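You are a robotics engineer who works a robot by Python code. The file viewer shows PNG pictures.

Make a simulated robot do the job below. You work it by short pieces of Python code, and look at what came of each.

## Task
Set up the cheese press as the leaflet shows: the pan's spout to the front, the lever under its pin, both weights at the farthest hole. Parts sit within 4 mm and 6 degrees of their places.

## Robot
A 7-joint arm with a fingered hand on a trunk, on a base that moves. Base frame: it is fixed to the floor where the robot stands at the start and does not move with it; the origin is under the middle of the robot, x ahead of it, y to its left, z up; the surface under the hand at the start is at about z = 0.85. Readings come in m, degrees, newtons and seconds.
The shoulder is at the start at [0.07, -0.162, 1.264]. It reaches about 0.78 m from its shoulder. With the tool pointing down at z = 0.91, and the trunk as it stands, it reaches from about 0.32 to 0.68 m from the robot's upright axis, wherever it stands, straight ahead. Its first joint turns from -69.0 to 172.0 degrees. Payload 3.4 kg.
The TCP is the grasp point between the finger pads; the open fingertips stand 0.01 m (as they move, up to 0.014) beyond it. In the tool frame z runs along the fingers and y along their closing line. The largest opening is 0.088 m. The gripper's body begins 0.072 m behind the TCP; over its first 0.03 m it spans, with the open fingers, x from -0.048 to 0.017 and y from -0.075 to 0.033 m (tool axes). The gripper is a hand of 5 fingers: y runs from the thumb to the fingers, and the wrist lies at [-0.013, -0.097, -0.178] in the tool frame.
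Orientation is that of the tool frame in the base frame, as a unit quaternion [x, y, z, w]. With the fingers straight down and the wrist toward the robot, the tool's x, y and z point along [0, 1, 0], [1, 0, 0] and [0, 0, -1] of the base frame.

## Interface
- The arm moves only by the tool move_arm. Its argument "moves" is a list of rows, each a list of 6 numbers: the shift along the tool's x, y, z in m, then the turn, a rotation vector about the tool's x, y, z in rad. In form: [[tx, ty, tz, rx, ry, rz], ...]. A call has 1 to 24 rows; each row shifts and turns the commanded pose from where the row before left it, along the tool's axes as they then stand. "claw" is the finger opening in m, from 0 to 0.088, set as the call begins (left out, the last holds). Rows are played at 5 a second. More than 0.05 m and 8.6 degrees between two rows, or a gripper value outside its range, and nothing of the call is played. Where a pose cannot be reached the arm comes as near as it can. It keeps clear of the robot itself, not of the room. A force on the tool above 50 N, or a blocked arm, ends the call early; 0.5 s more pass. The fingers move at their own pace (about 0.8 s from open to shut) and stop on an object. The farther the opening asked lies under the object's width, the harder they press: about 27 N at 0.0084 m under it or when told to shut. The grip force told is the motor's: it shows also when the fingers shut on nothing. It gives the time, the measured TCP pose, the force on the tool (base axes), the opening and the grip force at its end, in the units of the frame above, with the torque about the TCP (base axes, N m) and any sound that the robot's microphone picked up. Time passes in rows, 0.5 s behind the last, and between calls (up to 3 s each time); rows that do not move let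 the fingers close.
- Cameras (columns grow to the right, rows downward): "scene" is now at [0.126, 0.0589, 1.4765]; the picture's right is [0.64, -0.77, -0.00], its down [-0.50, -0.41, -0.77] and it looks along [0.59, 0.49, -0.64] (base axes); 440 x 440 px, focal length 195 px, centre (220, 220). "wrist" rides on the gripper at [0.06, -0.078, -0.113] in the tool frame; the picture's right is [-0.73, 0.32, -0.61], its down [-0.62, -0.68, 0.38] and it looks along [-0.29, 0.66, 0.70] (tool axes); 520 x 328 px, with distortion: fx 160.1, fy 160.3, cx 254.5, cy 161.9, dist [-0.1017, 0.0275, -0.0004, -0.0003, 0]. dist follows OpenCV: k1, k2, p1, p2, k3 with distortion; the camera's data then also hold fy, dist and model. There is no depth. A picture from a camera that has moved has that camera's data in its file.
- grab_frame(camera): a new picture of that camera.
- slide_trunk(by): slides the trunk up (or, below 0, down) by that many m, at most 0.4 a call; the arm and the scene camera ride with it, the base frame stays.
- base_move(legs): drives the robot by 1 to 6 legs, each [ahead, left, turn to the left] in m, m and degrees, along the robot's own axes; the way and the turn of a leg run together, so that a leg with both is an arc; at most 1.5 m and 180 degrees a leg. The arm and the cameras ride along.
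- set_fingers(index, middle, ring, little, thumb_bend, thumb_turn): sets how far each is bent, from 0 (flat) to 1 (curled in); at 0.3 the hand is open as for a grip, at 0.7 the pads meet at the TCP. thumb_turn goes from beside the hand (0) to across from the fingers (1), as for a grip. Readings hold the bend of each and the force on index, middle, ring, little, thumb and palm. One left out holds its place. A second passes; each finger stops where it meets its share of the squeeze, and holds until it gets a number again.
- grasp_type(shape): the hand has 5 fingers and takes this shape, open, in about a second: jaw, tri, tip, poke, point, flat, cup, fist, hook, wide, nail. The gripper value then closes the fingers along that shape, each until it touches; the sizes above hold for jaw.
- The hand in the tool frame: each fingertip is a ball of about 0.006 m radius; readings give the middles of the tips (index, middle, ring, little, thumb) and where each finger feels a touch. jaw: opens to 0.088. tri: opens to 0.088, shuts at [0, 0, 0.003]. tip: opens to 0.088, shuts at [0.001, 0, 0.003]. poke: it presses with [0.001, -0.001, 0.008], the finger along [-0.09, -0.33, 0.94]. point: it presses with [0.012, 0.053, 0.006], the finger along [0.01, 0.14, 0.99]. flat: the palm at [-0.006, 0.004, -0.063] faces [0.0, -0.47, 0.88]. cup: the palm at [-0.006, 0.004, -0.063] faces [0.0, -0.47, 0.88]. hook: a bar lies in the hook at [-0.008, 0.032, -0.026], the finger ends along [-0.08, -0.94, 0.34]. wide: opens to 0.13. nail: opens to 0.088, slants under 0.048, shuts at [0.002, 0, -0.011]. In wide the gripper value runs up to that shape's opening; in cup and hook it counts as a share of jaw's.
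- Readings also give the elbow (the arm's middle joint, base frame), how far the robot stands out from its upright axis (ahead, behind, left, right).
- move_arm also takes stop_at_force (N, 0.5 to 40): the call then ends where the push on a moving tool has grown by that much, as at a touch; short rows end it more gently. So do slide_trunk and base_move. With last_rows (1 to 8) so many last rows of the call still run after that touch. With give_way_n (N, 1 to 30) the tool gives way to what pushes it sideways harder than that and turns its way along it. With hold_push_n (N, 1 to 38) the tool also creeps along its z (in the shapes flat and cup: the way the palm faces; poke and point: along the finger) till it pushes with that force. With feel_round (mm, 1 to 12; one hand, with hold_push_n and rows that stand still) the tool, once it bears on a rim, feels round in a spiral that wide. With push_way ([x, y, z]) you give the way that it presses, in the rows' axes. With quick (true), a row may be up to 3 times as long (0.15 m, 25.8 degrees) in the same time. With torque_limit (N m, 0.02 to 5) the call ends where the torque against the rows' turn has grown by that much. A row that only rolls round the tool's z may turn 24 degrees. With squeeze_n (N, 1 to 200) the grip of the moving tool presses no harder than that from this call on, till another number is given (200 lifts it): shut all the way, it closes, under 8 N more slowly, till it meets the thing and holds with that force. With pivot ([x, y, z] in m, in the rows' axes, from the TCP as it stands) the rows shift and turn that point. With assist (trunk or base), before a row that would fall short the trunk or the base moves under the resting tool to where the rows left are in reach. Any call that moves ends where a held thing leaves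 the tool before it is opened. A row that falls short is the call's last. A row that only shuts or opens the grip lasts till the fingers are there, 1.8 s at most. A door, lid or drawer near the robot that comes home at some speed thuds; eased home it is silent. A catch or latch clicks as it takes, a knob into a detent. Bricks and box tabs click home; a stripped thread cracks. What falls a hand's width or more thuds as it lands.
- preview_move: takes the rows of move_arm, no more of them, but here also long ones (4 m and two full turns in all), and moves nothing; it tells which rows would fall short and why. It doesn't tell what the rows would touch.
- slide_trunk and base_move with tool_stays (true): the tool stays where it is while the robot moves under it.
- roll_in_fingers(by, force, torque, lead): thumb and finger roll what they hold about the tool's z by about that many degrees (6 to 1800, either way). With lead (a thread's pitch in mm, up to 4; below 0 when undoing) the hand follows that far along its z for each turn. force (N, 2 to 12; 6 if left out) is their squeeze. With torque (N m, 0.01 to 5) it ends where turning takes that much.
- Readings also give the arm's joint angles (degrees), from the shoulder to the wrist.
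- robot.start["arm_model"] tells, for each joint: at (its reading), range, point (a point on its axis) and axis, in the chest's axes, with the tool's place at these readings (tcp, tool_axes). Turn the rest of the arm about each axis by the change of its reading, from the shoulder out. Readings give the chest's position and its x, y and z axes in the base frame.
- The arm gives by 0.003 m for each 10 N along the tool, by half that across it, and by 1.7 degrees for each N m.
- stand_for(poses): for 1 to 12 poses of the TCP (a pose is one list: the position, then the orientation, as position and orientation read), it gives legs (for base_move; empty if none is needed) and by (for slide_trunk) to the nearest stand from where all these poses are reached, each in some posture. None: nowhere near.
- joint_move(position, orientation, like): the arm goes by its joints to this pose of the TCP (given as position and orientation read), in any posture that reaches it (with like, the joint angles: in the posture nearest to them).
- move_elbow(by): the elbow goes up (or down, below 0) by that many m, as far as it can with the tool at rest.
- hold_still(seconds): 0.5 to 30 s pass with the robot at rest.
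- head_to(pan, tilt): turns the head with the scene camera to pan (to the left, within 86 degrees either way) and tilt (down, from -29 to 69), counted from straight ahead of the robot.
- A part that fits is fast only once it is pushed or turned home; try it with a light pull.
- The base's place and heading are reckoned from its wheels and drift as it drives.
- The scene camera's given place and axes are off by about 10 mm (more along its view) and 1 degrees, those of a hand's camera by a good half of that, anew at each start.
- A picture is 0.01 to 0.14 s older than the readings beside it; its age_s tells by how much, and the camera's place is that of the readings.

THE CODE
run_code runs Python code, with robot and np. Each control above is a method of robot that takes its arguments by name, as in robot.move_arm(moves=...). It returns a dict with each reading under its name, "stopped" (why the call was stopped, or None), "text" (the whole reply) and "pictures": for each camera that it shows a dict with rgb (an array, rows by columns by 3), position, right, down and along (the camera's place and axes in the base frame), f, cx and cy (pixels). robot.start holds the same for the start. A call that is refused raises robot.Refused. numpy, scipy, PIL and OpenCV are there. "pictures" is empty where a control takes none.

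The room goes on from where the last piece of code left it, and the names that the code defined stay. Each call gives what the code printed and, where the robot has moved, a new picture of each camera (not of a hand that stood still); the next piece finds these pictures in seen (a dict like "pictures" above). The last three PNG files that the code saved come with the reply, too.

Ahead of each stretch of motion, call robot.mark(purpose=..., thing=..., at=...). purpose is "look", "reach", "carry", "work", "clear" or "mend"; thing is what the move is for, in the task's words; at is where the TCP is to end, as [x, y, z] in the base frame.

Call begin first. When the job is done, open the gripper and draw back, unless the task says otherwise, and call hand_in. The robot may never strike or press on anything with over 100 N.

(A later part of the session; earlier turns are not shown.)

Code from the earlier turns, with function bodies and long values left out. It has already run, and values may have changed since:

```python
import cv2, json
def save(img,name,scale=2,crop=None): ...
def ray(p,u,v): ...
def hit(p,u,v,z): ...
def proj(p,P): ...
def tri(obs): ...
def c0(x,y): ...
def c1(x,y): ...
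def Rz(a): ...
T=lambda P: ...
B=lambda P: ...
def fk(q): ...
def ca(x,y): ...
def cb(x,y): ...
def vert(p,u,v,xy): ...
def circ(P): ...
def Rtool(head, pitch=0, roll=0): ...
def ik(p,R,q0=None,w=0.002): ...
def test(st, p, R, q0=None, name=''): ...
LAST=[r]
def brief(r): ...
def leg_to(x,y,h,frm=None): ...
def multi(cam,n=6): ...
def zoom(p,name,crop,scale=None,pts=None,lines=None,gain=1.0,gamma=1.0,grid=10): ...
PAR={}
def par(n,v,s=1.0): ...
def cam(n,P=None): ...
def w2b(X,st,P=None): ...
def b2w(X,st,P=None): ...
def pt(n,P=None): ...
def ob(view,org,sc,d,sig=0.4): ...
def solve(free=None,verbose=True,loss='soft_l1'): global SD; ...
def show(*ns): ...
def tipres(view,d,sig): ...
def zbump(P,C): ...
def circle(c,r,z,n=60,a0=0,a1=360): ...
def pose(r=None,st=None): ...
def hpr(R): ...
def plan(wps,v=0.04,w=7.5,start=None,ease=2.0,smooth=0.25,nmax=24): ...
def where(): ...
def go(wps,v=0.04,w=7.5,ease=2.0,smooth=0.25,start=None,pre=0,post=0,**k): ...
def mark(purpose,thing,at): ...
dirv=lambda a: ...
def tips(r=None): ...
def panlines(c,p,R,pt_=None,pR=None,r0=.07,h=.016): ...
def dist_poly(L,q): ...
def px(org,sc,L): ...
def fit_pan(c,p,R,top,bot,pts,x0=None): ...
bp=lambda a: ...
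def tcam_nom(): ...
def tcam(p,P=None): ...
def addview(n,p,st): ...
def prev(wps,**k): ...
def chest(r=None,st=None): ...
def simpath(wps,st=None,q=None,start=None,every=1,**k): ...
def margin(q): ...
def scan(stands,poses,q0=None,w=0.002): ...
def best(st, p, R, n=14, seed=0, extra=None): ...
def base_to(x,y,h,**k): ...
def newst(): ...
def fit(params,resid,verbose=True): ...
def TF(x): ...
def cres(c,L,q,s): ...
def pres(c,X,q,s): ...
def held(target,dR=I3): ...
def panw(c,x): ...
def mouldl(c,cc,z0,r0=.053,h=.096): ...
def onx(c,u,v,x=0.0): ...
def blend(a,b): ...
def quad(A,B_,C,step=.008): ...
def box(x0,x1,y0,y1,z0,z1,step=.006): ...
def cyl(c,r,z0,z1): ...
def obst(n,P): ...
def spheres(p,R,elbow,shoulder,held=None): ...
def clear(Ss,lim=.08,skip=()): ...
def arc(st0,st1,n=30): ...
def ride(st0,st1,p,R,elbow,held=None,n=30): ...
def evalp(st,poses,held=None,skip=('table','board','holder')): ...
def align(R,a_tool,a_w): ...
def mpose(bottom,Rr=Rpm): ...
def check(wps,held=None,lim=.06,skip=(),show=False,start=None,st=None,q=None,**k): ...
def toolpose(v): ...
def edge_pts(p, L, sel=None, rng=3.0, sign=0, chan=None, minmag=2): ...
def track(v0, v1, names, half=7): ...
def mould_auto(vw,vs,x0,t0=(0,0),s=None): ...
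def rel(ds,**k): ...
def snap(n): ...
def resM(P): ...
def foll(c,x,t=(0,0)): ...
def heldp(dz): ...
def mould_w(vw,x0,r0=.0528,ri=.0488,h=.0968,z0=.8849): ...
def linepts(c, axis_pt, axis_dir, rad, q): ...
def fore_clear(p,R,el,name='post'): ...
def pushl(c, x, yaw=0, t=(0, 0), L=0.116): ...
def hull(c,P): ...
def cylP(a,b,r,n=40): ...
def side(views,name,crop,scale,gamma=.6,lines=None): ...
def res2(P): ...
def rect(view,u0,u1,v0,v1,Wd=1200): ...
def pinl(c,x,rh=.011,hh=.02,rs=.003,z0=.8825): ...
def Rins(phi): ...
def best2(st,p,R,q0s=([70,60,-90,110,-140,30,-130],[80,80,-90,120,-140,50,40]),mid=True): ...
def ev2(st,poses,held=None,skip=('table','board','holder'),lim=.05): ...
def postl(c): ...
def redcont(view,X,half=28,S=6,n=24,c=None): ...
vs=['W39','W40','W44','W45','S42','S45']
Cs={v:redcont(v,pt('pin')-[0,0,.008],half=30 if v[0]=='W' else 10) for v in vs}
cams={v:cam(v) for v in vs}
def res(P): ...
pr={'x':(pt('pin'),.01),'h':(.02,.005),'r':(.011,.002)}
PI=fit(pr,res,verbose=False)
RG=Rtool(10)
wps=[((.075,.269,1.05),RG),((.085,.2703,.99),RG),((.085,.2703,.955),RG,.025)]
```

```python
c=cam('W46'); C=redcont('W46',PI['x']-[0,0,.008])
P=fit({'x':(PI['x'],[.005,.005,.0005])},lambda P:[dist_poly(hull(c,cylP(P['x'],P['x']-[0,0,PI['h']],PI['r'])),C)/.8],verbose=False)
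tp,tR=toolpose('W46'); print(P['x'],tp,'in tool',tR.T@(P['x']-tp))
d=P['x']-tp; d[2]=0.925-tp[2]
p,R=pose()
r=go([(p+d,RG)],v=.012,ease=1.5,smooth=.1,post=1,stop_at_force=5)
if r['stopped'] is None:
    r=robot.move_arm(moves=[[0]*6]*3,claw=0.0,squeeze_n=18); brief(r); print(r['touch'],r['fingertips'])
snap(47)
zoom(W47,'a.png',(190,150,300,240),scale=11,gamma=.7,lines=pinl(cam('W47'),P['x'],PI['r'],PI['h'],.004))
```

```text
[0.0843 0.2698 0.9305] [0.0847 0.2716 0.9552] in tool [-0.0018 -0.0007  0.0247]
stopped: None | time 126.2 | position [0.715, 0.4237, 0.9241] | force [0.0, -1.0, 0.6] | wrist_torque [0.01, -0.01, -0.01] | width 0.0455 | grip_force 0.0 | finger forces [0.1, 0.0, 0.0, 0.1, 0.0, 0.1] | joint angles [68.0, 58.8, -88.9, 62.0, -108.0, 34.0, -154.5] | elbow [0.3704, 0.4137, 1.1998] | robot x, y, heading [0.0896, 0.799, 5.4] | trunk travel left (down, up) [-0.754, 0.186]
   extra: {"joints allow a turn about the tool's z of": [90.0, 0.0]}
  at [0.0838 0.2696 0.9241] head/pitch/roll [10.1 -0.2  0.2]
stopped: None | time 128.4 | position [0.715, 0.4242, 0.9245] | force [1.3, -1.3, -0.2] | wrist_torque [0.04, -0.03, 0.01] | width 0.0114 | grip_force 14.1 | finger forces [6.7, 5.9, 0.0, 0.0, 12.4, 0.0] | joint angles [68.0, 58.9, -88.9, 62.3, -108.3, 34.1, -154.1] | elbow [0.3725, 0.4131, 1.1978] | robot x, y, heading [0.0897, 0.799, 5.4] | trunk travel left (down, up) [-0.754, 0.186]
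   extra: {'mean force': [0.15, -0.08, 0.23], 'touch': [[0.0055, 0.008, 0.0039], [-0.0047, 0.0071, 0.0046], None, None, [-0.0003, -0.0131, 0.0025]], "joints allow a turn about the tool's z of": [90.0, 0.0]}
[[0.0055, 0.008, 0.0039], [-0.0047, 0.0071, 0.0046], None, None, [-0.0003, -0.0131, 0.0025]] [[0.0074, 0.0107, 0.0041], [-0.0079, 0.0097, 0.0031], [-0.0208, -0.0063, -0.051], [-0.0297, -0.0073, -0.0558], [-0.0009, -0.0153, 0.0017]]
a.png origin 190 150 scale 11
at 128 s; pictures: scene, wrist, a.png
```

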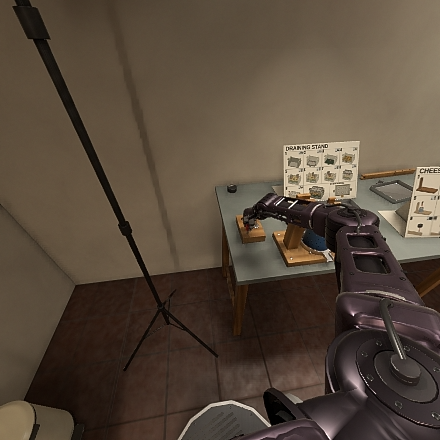

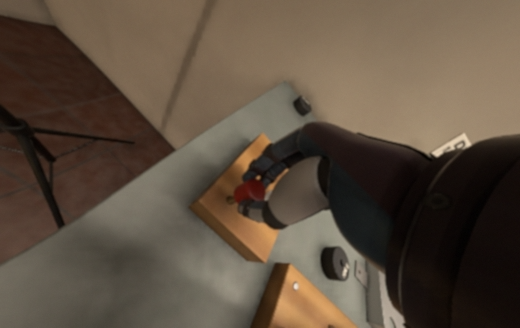

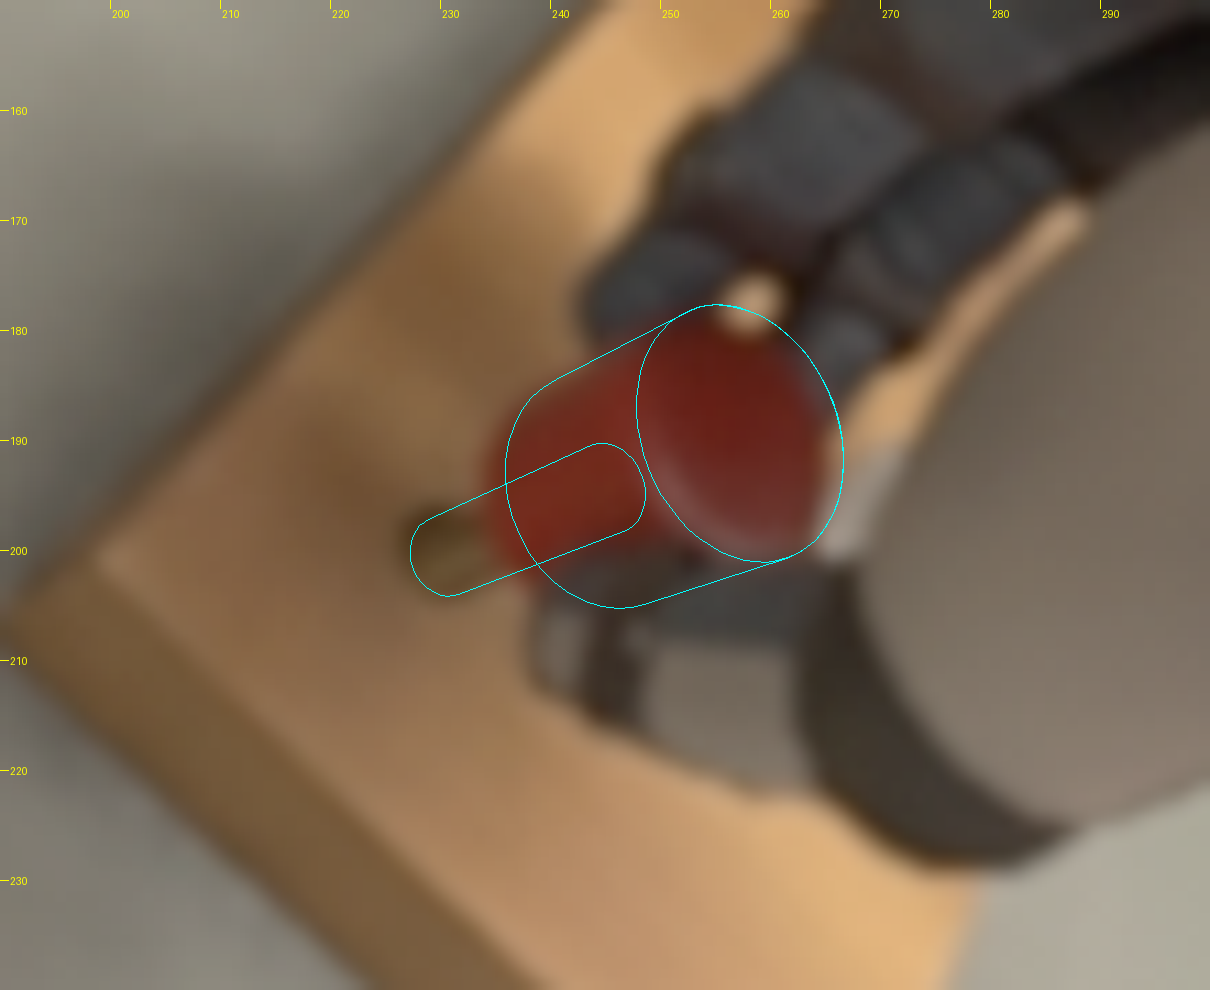

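```python
heldN=np.array([[0,-.002,z,.005] for z in np.linspace(.02,.068,5)])
st=chest(); Rc=Rz(st[2]); o=np.array([st[0],st[1],st[3]])
p0,R0=pose(); RI=Rins(180); pre=np.array([-.116,.1125,1.0815])
qa,_,_,_=ik(Rc.T@(np.array([.075,.275,1.01])-o),Rc.T@R0,LAST[0]['joint angles'],w=.02)
qb,e,el=best2(st,pre,RI); print(qa.round(),qb.round(),el)
J=[]
for s in np.linspace(0,1,9):
    pp,RR,pts=fk(qa+(qb-qa)*s); J.append((Rc@pp+o,Rc@RR)); print(round(s,2),(Rc@pp+o).round(3),'z',(Rc@RR)[:,2].round(2),'tip',(Rc@(pp+RR[:,2]*.07)+o).round(3))
wps=[(p0+[0,0,.045],None,.018)]+J[:-1]+[(pre,RI)]
rows,ps=plan(wps,w=8.2,nmax=40); print(len(rows))
q=check(wps,held=heldN,skip=('pin','holder','table'),w=8.2,nmax=40,show=True)
```

```text
[  77.   65.  -87.   74. -110.   46. -151.] [ 103.  125. -117.  129. -143.   39.   48.] [-0.534   0.0271  1.2195]
0.0 [0.075 0.275 1.01 ] z [-0.  0. -1.] tip [0.075 0.275 0.94 ]
0.12 [0.064 0.243 1.03 ] z [ 0.05  0.18 -0.98] tip [0.068 0.255 0.961]
0.25 [0.05  0.213 1.047] z [ 0.17  0.36 -0.92] tip [0.061 0.238 0.983]
0.38 [0.031 0.186 1.062] z [ 0.33  0.49 -0.8 ] tip [0.055 0.22  1.005]
0.5 [0.009 0.161 1.074] z [ 0.52  0.56 -0.64] tip [0.046 0.2   1.029]
0.62 [-0.017  0.14   1.082] z [ 0.71  0.54 -0.45] tip [0.032 0.178 1.05 ]
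0.75 [-0.048  0.124  1.086] z [ 0.87  0.43 -0.25] tip [0.013 0.154 1.068]
0.88 [-0.081  0.114  1.086] z [ 0.97  0.24 -0.09] tip [-0.013  0.131  1.079]
1.0 [-0.116  0.112  1.082] z [ 1.  0. -0.] tip [-0.046  0.113  1.081]
29
[  69.   59.  -90.   62. -107.   34. -154.] 0.0 [-0.24  0.16  1.2 ]
[  71.   60.  -90.   64. -107.   35. -154.] 0.0 [-0.24  0.16  1.21]
[  73.   61.  -91.   67. -108.   38. -153.] 0.0 [-0.24  0.15  1.22]
[  76.   64.  -91.   71. -108.   41. -151.] 0.0 [-0.25  0.14  1.23]
[  79.   66.  -90.   75. -110.   44. -146.] 0.0 [-0.26  0.13  1.24]
[  79.   69.  -90.   78. -112.   45. -138.] 0.0 [-0.27  0.12  1.24]
[  79.   72.  -89.   80. -114.   45. -129.] 0.0 [-0.28  0.11  1.25]
[  78.   75.  -89.   83. -115.   45. -120.] 0.0 [-0.29  0.1   1.25]
[  78.   77.  -88.   85. -117.   45. -111.] 0.0 [-0.3   0.09  1.25]
[  77.   80.  -87.   88. -118.   45. -102.] 0.0 [-0.31  0.08  1.25]
[  77.   83.  -87.   90. -120.   45.  -93.] 0.0 [-0.32  0.07  1.26]
[  76.   85.  -87.   93. -121.   44.  -84.] 0.0 [-0.33  0.07  1.26]
[  76.   88.  -87.   95. -122.   44.  -75.] 0.0 [-0.34  0.06  1.26]
[  75.   91.  -87.   98. -124.   43.  -66.] 0.0 [-0.36  0.05  1.26]
[  75.   93.  -88.  100. -125.   42.  -57.] 0.0 [-0.37  0.05  1.27]
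[  75.   96.  -89.  102. -127.   41.  -47.] 0.0 [-0.38  0.04  1.27]
[  75.   98.  -90.  105. -128.   40.  -38.] 0.0 [-0.39  0.04  1.27]
[  76.  101.  -92.  107. -130.   39.  -28.] 0.0 [-0.41  0.03  1.28]
[  77.  103.  -93.  109. -132.   38.  -19.] 0.0 [-0.42  0.03  1.28]
[  79.  105.  -96.  112. -134.   37.  -10.] 0.0 [-0.43  0.03  1.28]
[  81.  107.  -98.  114. -136.   37.   -1.] 0.0 [-0.44  0.02  1.27]
[  84.  110. -101.  116. -137.   37.    7.] 0.0 [-0.45  0.02  1.27]
[  87.  112. -104.  118. -139.   37.   15.] 0.0 [-0.47  0.02  1.27]
[  90.  114. -107.  120. -140.   37.   22.] 0.0 [-0.48  0.02  1.26]
[  94.  117. -110.  123. -141.   38.   29.] 0.0 [-0.49  0.02  1.25]
[  98.  120. -113.  125. -141.   38.   35.] 0.0 [-0.51  0.02  1.24]
[ 102.  123. -116.  127. -142.   39.   41.] 0.0 [-0.52  0.02  1.23]
[ 104.  125. -117.  128. -142.   40.   45.] 0.0 [-0.53  0.03  1.22]
[ 105.  126. -118.  129. -142.   40.   46.] 0.0 [-0.54  0.03  1.21]
clear {'post': (-0.017, 'step', 11, 'sphere', 5), 'peg': (0.009, 'step', 0, 'sphere', 3)} end q [ 105.  126. -118.  129. -142.   40.   46.] elbow [-0.54  0.03  1.21]
at 128 s; pictures: none, as the robot has not moved
```

```python
Pp=[(.075,.275,1.005),(.045,.275,1.028),(.012,.27,1.047),(-.022,.26,1.061),(-.055,.243,1.072),(-.083,.218,1.079),(-.103,.186,1.082),(-.115,.149,1.082)]
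wps=[(p0+[0,0,.045],None,.02)]+[(np.array(a),j[1]) for a,j in zip(Pp,J[:-1])]+[(pre,RI)]
rows,ps=plan(wps,w=10.5); print(len(rows),np.degrees(np.linalg.norm(np.array(rows)[:,3:],axis=1)).round(1))
q=check(wps,held=heldN,skip=('pin','holder','table'),w=10.5,show=True,lim=.08)
r=prev(wps,w=10.5)
```

```text
23 [ 0.   0.   0.   2.6  7.3 10.4 10.5 10.5 10.5 10.5 10.5 10.5 10.5 10.5 10.5 10.5 10.5 10.5 10.5 10.5 10.5  8.6  2.9]
[  69.   59.  -90.   62. -107.   34. -154.] 0.0 [-0.24  0.16  1.2 ]
[  71.   60.  -90.   65. -108.   36. -154.] 0.0 [-0.24  0.16  1.21]
[  74.   62.  -91.   68. -108.   39. -153.] 0.0 [-0.25  0.15  1.22]
[  77.   65.  -90.   74. -111.   43. -147.] 0.0 [-0.25  0.14  1.23]
[  78.   69.  -89.   81. -115.   46. -135.] 0.0 [-0.26  0.12  1.24]
[  78.   72.  -88.   89. -121.   48. -119.] 0.0 [-0.28  0.11  1.24]
[  77.   76.  -87.   95. -125.   51. -104.] 0.0 [-0.29  0.09  1.25]
[  76.   80.  -86.  102. -129.   53.  -89.] 0.0 [-0.31  0.08  1.25]
[  75.   83.  -86.  108. -132.   54.  -75.] 0.0 [-0.32  0.07  1.25]
[  74.   87.  -86.  113. -135.   55.  -62.] 0.0 [-0.34  0.06  1.26]
[  74.   91.  -86.  118. -138.   56.  -48.] 0.0 [-0.36  0.05  1.26]
[  73.   94.  -88.  123. -140.   56.  -35.] 0.0 [-0.37  0.04  1.27]
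[  73.   98.  -89.  126. -143.   55.  -23.] 0.0 [-0.39  0.04  1.27]
[  74.  101.  -92.  129. -146.   54.  -11.] 0.0 [-0.41  0.03  1.28]
[  76.  105.  -95.  132. -148.   53.    0.] 0.0 [-0.43  0.03  1.28]
[  79.  108.  -99.  133. -150.   51.   10.] 0.0 [-0.44  0.02  1.28]
[  82.  111. -103.  134. -151.   49.   19.] 0.0 [-0.46  0.02  1.27]
[  87.  114. -107.  134. -152.   47.   27.] 0.0 [-0.48  0.02  1.27]
[  91.  117. -111.  133. -151.   45.   33.] 0.0 [-0.5   0.02  1.26]
[  96.  120. -114.  132. -149.   43.   38.] 0.0 [-0.51  0.02  1.24]
[ 100.  123. -116.  131. -146.   41.   43.] 0.0 [-0.52  0.02  1.23]
[ 103.  125. -117.  129. -144.   40.   47.] 0.0 [-0.53  0.03  1.22]
[ 104.  125. -117.  129. -143.   39.   48.] 0.0 [-0.53  0.03  1.22]
clear {'post': (0.02, 'step', 21, 'sphere', 31), 'peg': (0.01, 'step', 0, 'sphere', 3)} end q [ 104.  125. -117.  129. -143.   39.   48.] elbow [-0.53  0.03  1.22]
23 rows: every row is in reach
at 128 s; pictures: scene, wrist
```

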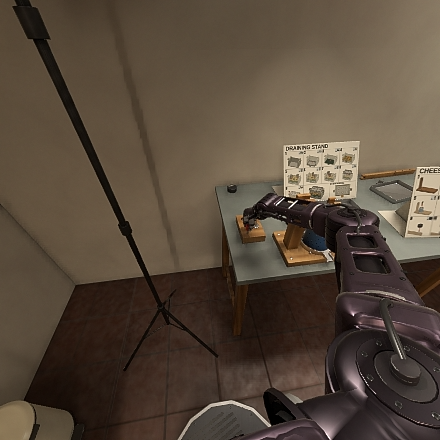

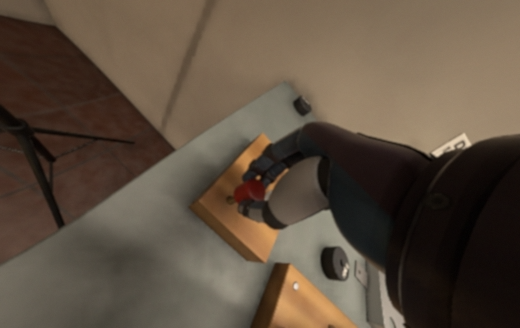

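```python
mark("carry","pin",(-.036,.1125,1.0815))
wps1=[(p0+[0,0,.045],None,.016)]+[(np.array(a),j[1]) for a,j in list(zip(Pp,J))[:5]]
r=go(wps1,w=8.3,ease=1.5,post=1); print(r['touch'])
snap(48)
def pinT(c,tp,tR,a=(0,-.002,-.0065),b=(0,-.002,.069),hh=.02):
    a=tp+tR@np.array(a); b=tp+tR@np.array(b); u=(b-a)/np.linalg.norm(b-a)
    return [hull(c,cylP(a,a+u*hh,.011)),hull(c,cylP(a+u*hh,b,.004))]
tp,tR=toolpose('W48')
zoom(W48,'a.png',(200,160,290,230),scale=12,gamma=.7,lines=pinT(cam('W48'),tp,tR))
q=proj(cam('S48'),tp)[0].astype(int)
zoom(S48,'b.png',(q[0]-35,q[1]-25,q[0]+25,q[1]+25),scale=18,gamma=.8,lines=pinT(cam('S48'),tp,tR))
```

```text
stopped: None | time 133.0 | position [0.5744, 0.4359, 1.0734] | force [0.3, 0.0, -1.0] | wrist_torque [-0.01, 0.0, -0.01] | width 0.0118 | grip_force 14.1 | finger forces [10.5, 9.2, 0.0, 0.0, 13.4, 0.0] | joint angles [70.2, 96.7, -85.1, 125.5, -141.7, 55.9, -27.3] | elbow [0.1996, 0.3347, 1.2741] | robot x, y, heading [0.0896, 0.799, 5.4] | trunk travel left (down, up) [-0.754, 0.186]
   extra: {'touch': [[0.0064, 0.0084, 0.004], [-0.0055, 0.0072, 0.0048], None, None, [0.0014, -0.0119, 0.0025]], "joints allow a turn about the tool's z of": [310.0, -20.0]}
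  at [-0.0547  0.242   1.0734] head/pitch/roll [-59.  -18.1  47.4]
[[0.0064, 0.0084, 0.004], [-0.0055, 0.0072, 0.0048], None, None, [0.0014, -0.0119, 0.0025]]
a.png origin 200 160 scale 12
b.png origin 236 196 scale 18
at 133 s; pictures: scene, wrist, a.png, b.png
```

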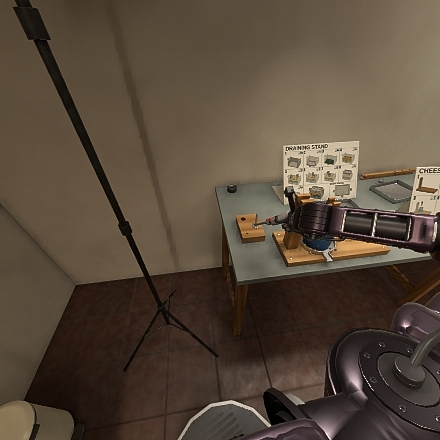

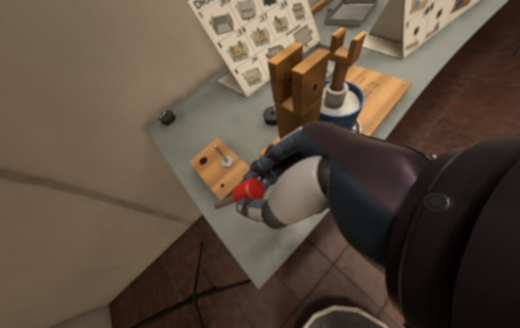

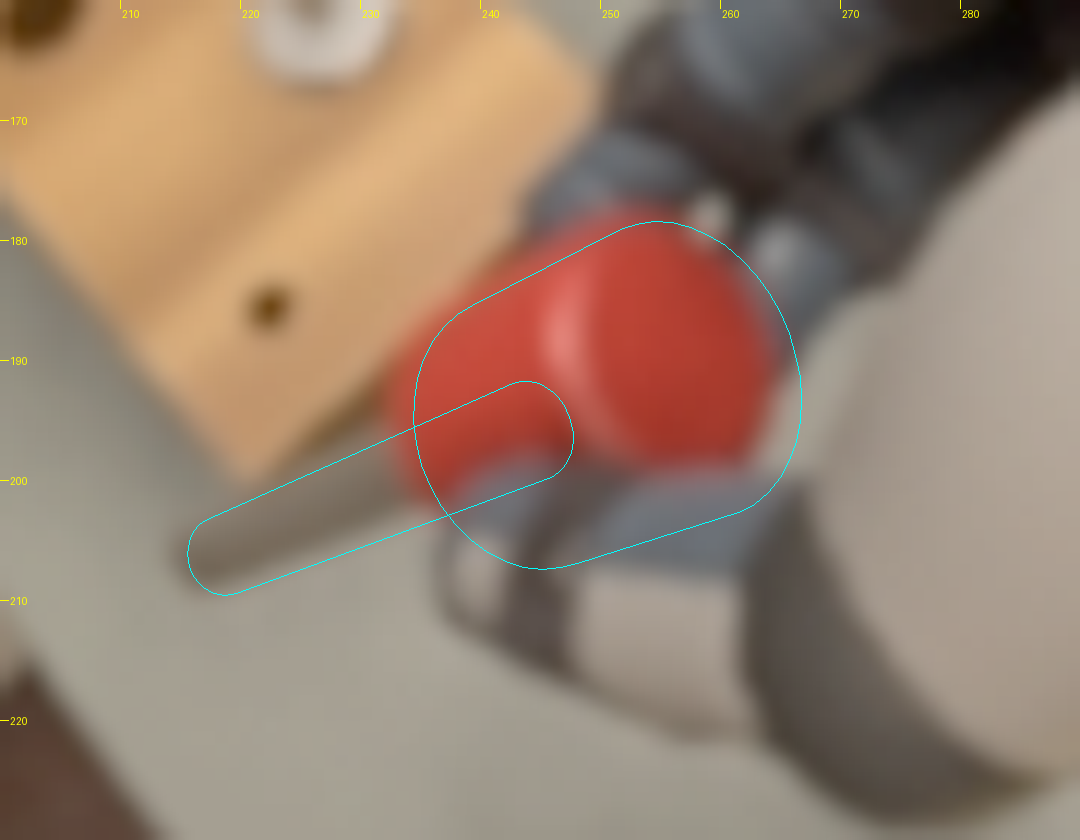

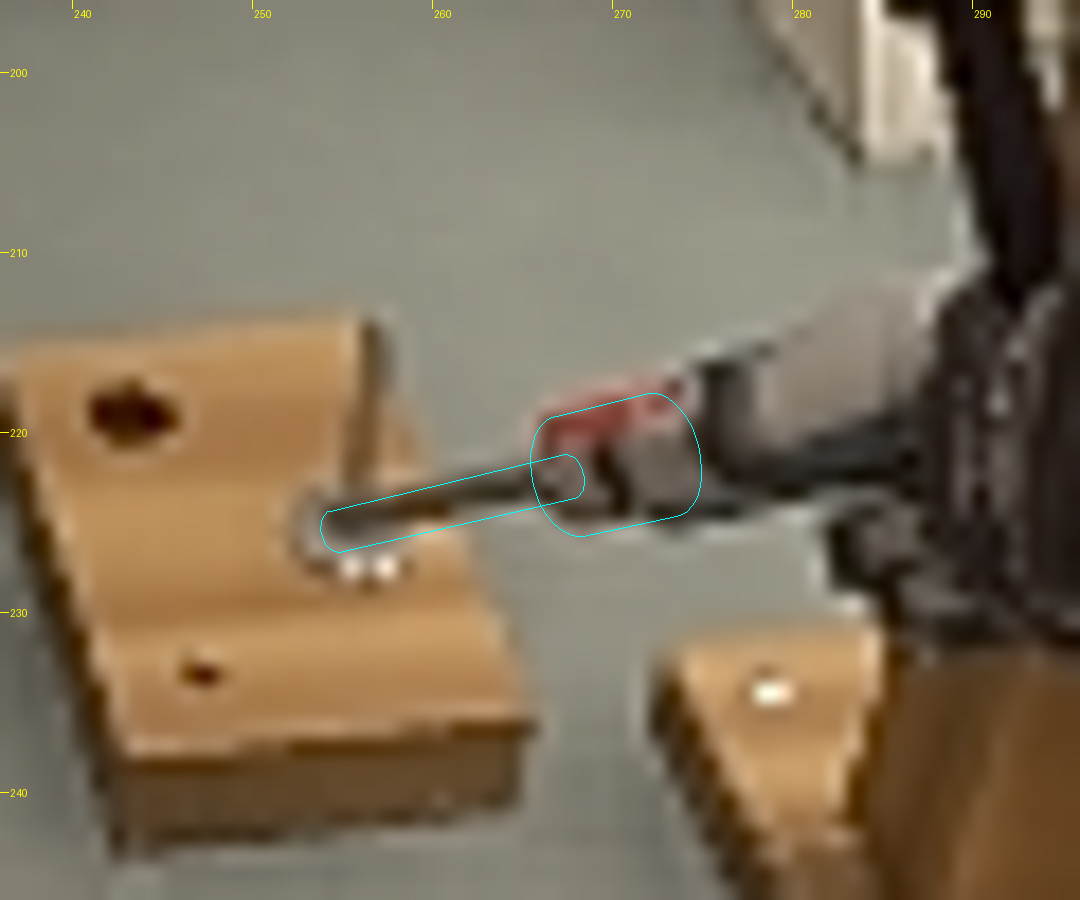

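```python
pre=np.array([-.114,.1140,1.0820])
wps2=[(np.array(a),j[1]) for a,j in list(zip(Pp,J))[5:]]+[(pre,RI)]
q=check(wps2,held=heldN,skip=('pin','holder','table'),w=8.3)
r=go(wps2,w=8.3,ease=2,post=2); print(r['touch'])
snap(49)
def holel(c,x=-.0239,y=.1125,z=1.0835,r=.0045): 
    t=np.linspace(0,2*np.pi,25); return proj(c,np.c_[np.full(25,x),y+r*np.cos(t),z+r*np.sin(t)])
tp,tR=toolpose('W49')
zoom(W49,'a.png',(150,140,290,260),scale=9,gamma=.7,lines=pinT(cam('W49'),tp,tR)+[holel(cam('W49'))]+postl(cam('W49')))
q=proj(cam('S49'),tp)[0].astype(int)
zoom(S49,'b.png',(q[0]-30,q[1]-40,q[0]+30,q[1]+15),scale=18,gamma=.8,lines=pinT(cam('S49'),tp,tR)+[holel(cam('S49'))])
```

```text
clear {'post': (0.018, 'step', 12, 'sphere', 31)} end q [ 103.  124. -117.  129. -143.   39.   49.] elbow [-0.53  0.03  1.22]
stopped: None | time 136.5 | position [0.4807, 0.3317, 1.0804] | force [0.5, 0.2, -0.5] | wrist_torque [-0.03, -0.02, 0.01] | width 0.0102 | grip_force 15.7 | finger forces [9.9, 7.8, 0.1, 0.0, 14.4, 0.0] | joint angles [93.2, 122.4, -112.3, 129.6, -148.9, 36.0, 58.3] | elbow [0.0626, 0.3568, 1.2469] | robot x, y, heading [0.0896, 0.799, 5.4] | trunk travel left (down, up) [-0.754, 0.186]
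   extra: {'mean force': [0.19, -0.11, -0.3], 'touch': [[0.0069, 0.0092, 0.0042], [-0.0044, 0.0074, 0.0044], None, None, [-0.0008, -0.012, 0.0033]], "joints allow a turn about the tool's z of": [30.0, -20.0]}
  at [-0.1155  0.1158  1.0804] head/pitch/roll [-22.8 -89.7 157.1]
[[0.0069, 0.0092, 0.0042], [-0.0044, 0.0074, 0.0044], None, None, [-0.0008, -0.012, 0.0033]]
a.png origin 150 140 scale 9
b.png origin 290 188 scale 18
at 137 s; pictures: scene, wrist, a.png, b.png
```

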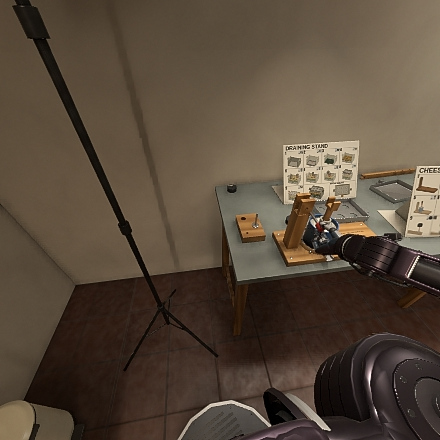

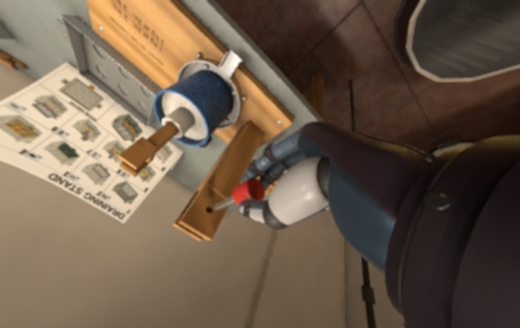

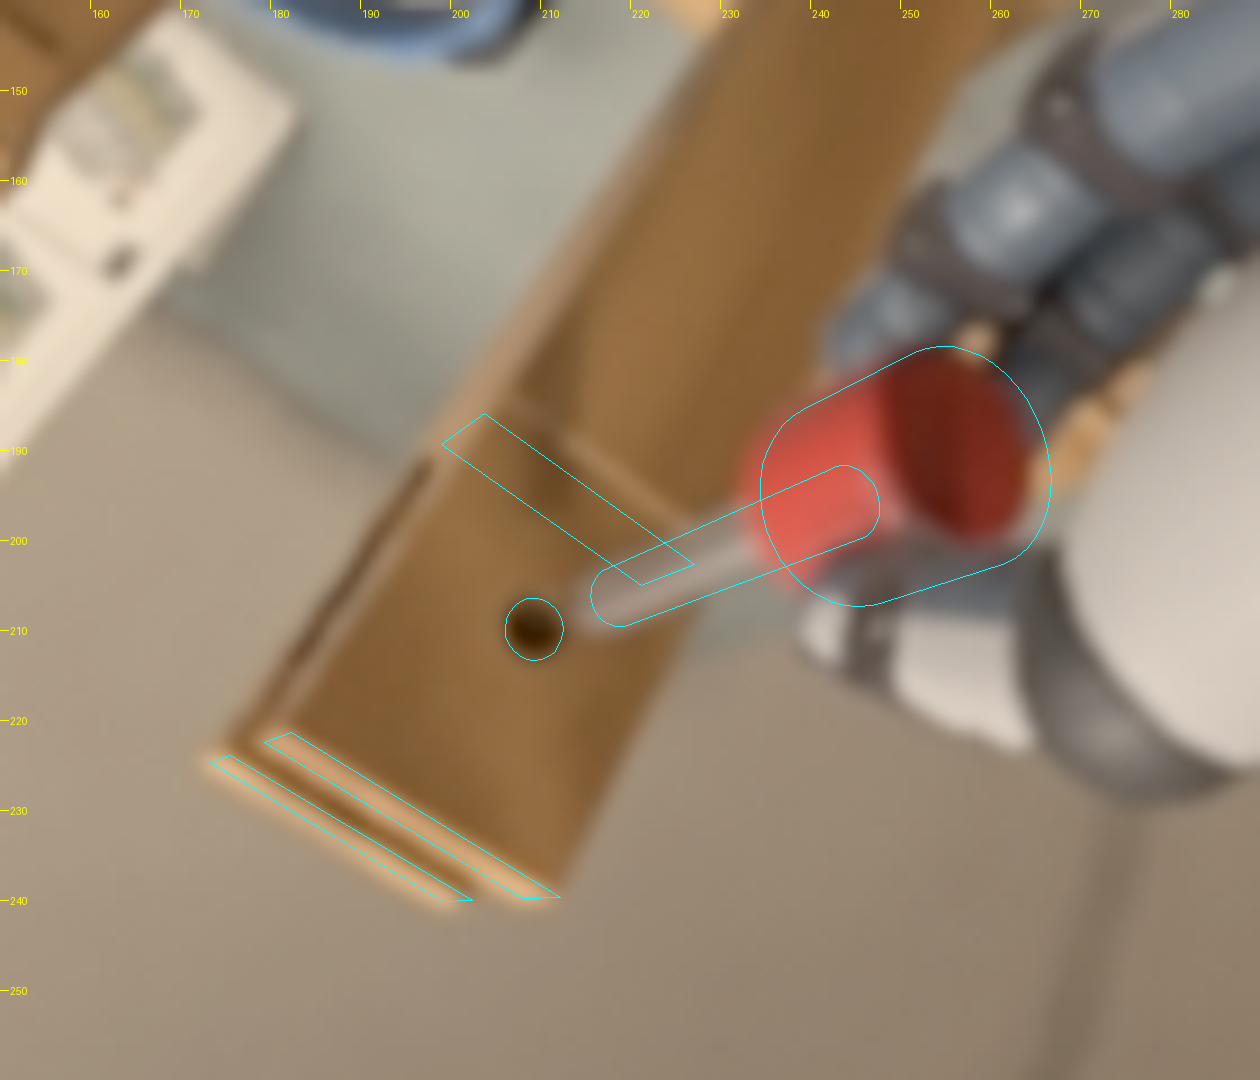

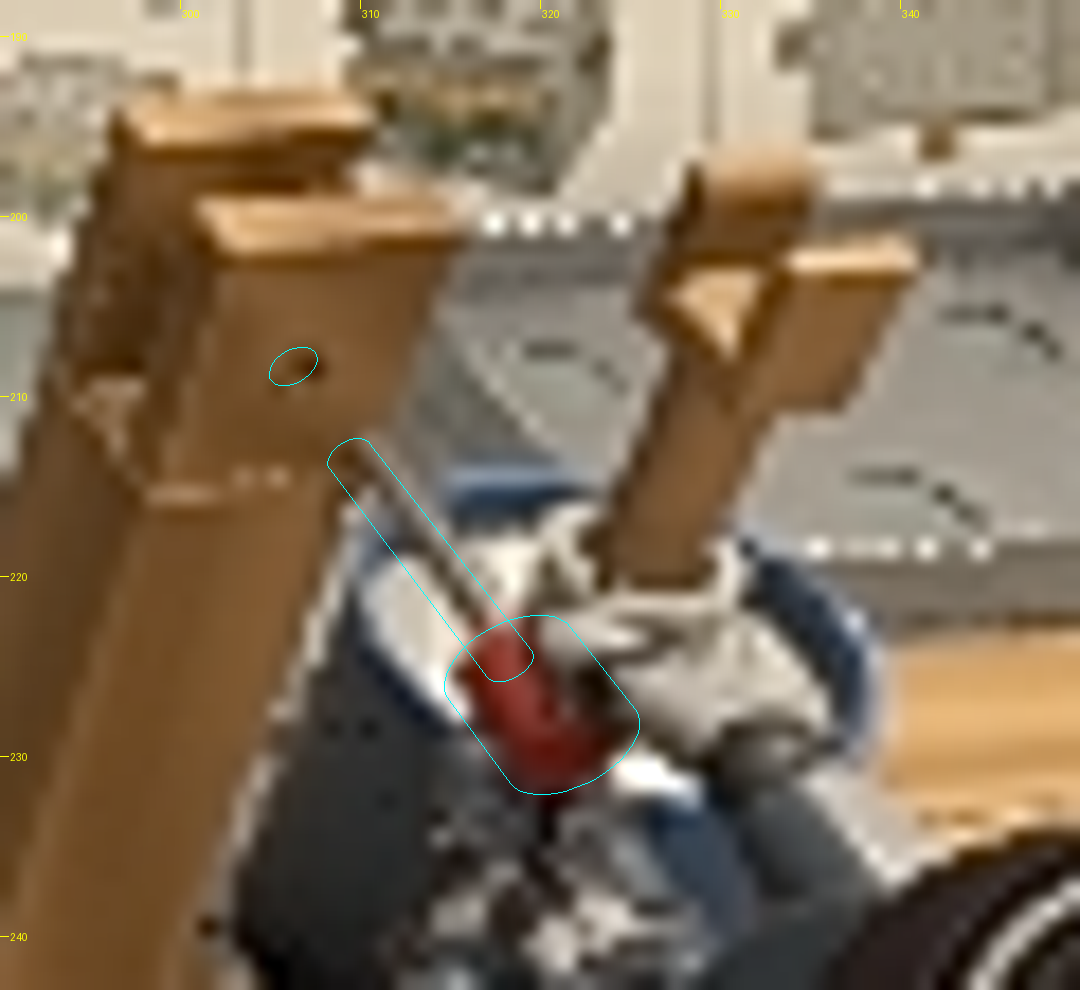

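```python
zoom(W49,'a.png',(200,172,272,222),scale=18,gamma=.8)
zoom(S49,'b.png',(298,200,330,236),scale=28,gamma=.7)
zoom(S48,'c.png',(248,212,280,232),scale=36,gamma=.7)
```

```text
a.png origin 200 172 scale 18
b.png origin 298 200 scale 28
c.png origin 248 212 scale 36
at 137 s; pictures: a.png, b.png, c.png
```

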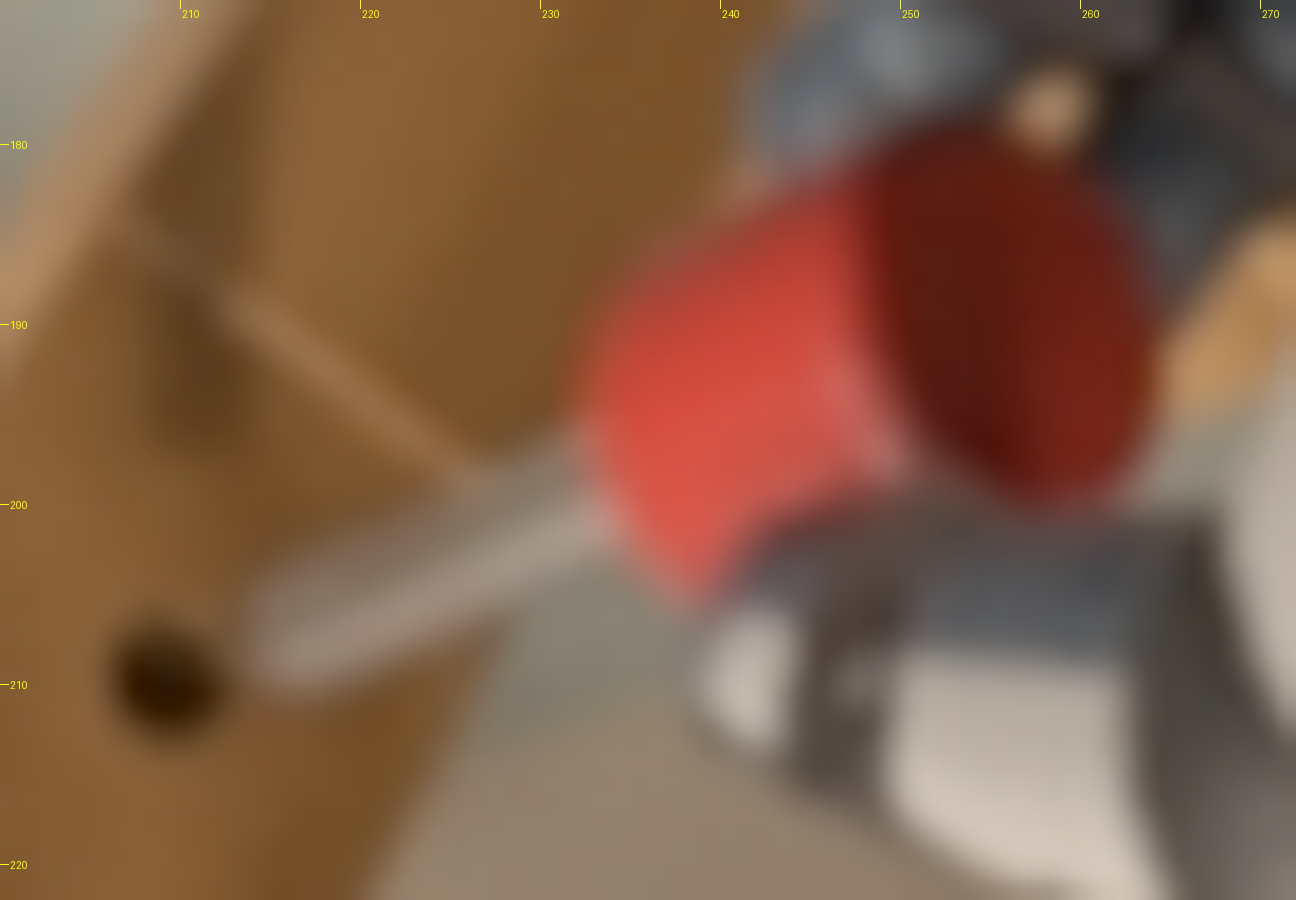

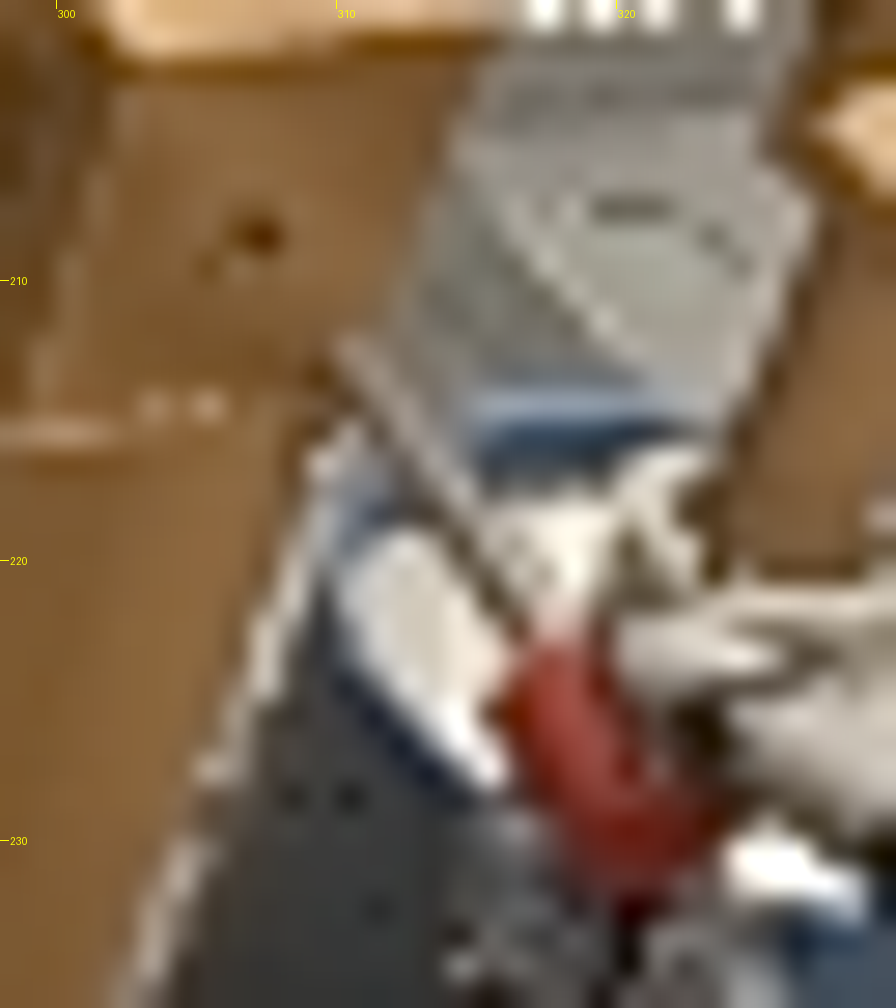

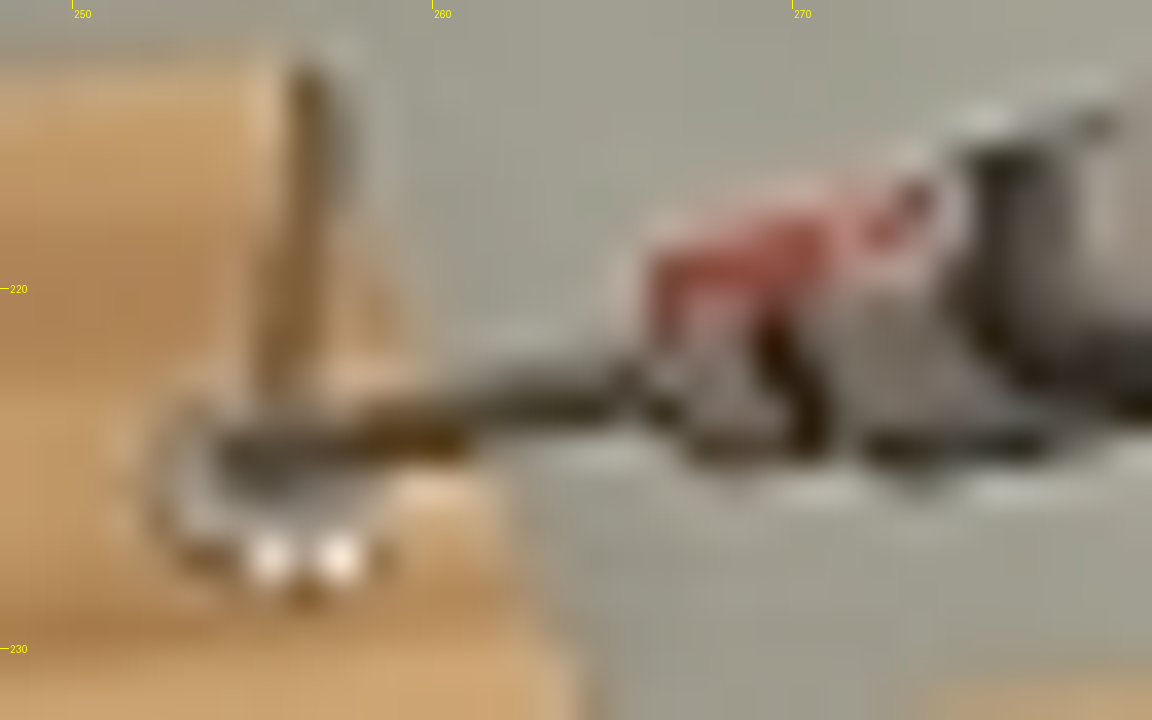

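```python
ob('W49',(200,172),18,{'hole':(167,678,.3)})
ob('W49',(150,140),9,{'ptFL':(562,893,.6),'ptFR':(288,722,.7),'ptBR':(203,758,.7),'ptBL':(448,908,.8)})
ob('S49',(298,200),28,{'hole':(243,243,.5)})
solve(free=['v_W49'],verbose=False)
cT=tcam(W49)
sh=px((200,172),18,[(245,640),(255,590),(300,565),(400,520),(500,465),(550,440),(275,690),(310,695),(400,662),(500,612),(600,565)])
hd=px((200,172),18,[(575,410),(600,320),(660,260),(760,205),(860,160),(620,520),(690,605),(1050,515),(1130,470),(1163,360),(1120,230),(970,125)])
s49=px((298,200),28,[(345,372),(430,480),(520,605)]); s48=px((248,212),36,[(245,460),(400,432),(620,395)])
T49=toolpose('W49'); T48=toolpose('W48'); c49=cam('S49'); c48=cam('S48')
def res(P):
    a,b=P['a'],P['b']; u=(b-a)/np.linalg.norm(b-a); m=a+u*P['h']
    out=[dist_poly(hull(cT,cylP(m,b,P['rs'])),sh)/.4,dist_poly(hull(cT,cylP(a,m,P['r'])),hd)/.5]
    for c,(tp,tR),q,d in((c49,T49,s49,P['d9']),(c48,T48,s48,P['d8'])):
        L=proj(c,np.array([tp+tR@b,tp+tR@a]))+d; e=(L[1]-L[0])/np.linalg.norm(L[1]-L[0]); n=np.array([-e[1],e[0]])
        out.append(np.r_[(q-L[0])@n/.25,(q[0]-L[0])@e/.7])
    out.append([(np.linalg.norm(b-a)-.076)/.002,(a[0]+u[0]*.01-.0005)/.001,(a[1]+u[1]*.01+.0017)/.001])
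    return out
PN=fit({'a':([0,-.002,-.0055],[.003,.003,.0015]),'b':([0,-.002,.07],.005),'h':(.02,.001),'r':(.011,.0005),'rs':(.004,.0005),'d9':([0,0],.35),'d8':([0,0],.35)},res)
tp,tR=T49; H=np.array([-.0239,.1125,1.0835]); c=cam('W49'); u,v=px((200,172),18,(167,678))
d=ray(c,u,v); d=d[1] if isinstance(d,tuple) else d; Hh=c['position']+d*(H[0]-c['position'][0])/d[0]
print('hole seen',Hh,'tip',tp+tR@PN['b'],'axis',tR@(PN['b']-PN['a'])/np.linalg.norm(PN['b']-PN['a']),'tp',tp,pose()[0],PAR['v_W49'])
```

```text
a [ 0.0012 -0.0013 -0.005 ] +- [0.0005 0.0006 0.0008]
  b [ 0.0018 -0.0044  0.0692] +- [0.0005 0.0006 0.0014]
  h 0.0215 +- 0.0008
  r 0.0103 +- 0.0002
  rs 0.004 +- 0.0002
  d9 [0.0553 0.1197] +- [0.2759 0.286 ]
  d8 [0.1676 0.0031] +- [0.3284 0.1863]
  res [[0.3, -0.2, 0.1, 0.5, -0.3, -0.4, -0.4, -0.3, -0.7, 0.4, 1.1], [-1.0, -0.2, -0.0, -0.0, 0.9, 0.5, -0.6, 1.3, 0.1, -0.7, -0.2, 0.8], [0.8, -0.2, -0.4, 0.8], [-1.0, -0.1, 1.3, 1.0], [-0.9, 0.8, -0.0]]
hole seen [-0.0239  0.1124  1.0836] tip [-0.0482  0.112   1.0848] axis [ 0.999  -0.0076  0.0451] tp [-0.1174  0.1138  1.0802] [-0.1155  0.1158  1.0804] [ 0.      0.0003 -0.0001 -0.0003  0.     -0.0001]
at 137 s; pictures: none, as the robot has not moved
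```

```python
tp,tR=T49; p,R=pose()
ax=(PN['b']-PN['a'])/np.linalg.norm(PN['b']-PN['a']); ax=ax*.85+np.array([0,0,.15])
R1=align(tR,ax,np.array([1.,0,0])); dR=R1@tR.T
tipT=np.array([-.029,Hh[1],Hh[2]]); p1=tipT-R1@PN['b']
r=go([(p+(p1-tp),dR@R)],v=.008,ease=1.5,smooth=.1,post=2,stop_at_force=3); print(r['mean force'] if 'mean force' in r else '')
snap(50)
tp,tR=toolpose('W50')
zoom(W50,'a.png',(195,172,272,232),scale=16,gamma=.8,lines=pinT(cam('W50'),tp,tR,PN['a'],PN['b'])+[holel(cam('W50'))])
zoom(W50,'b.png',(195,172,272,232),scale=16,gamma=.8)
zoom(S50,'c.png',(298,198,330,234),scale=28,gamma=.7,lines=[holel(cam('S50'))])
```

```text
stopped: None | time 138.2 | position [0.4988, 0.3259, 1.0829] | force [-0.2, 0.1, 0.4] | wrist_torque [0.02, 0.01, -0.01] | width 0.0102 | grip_force 16.0 | finger forces [12.3, 8.1, 0.0, 0.0, 15.7, 0.1] | joint angles [90.5, 117.9, -108.3, 126.2, -142.7, 36.9, 56.0] | elbow [0.0885, 0.3496, 1.2559] | robot x, y, heading [0.0896, 0.799, 5.4] | trunk travel left (down, up) [-0.754, 0.186]
   extra: {'mean force': [-0.11, 0.23, -0.43], 'touch': [[0.0061, 0.0074, 0.0043], [-0.0048, 0.0071, 0.0041], None, None, [-0.0004, -0.0122, 0.0022]], "joints allow a turn about the tool's z of": [20.0, -20.0]}
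  at [-0.0965  0.1153  1.0829] head/pitch/roll [-178.3  -88.     1.1]
[-0.11, 0.23, -0.43]
a.png origin 195 172 scale 16
b.png origin 195 172 scale 16
c.png origin 298 198 scale 28
at 138 s; pictures: scene, wrist, a.png, b.png, c.png
```

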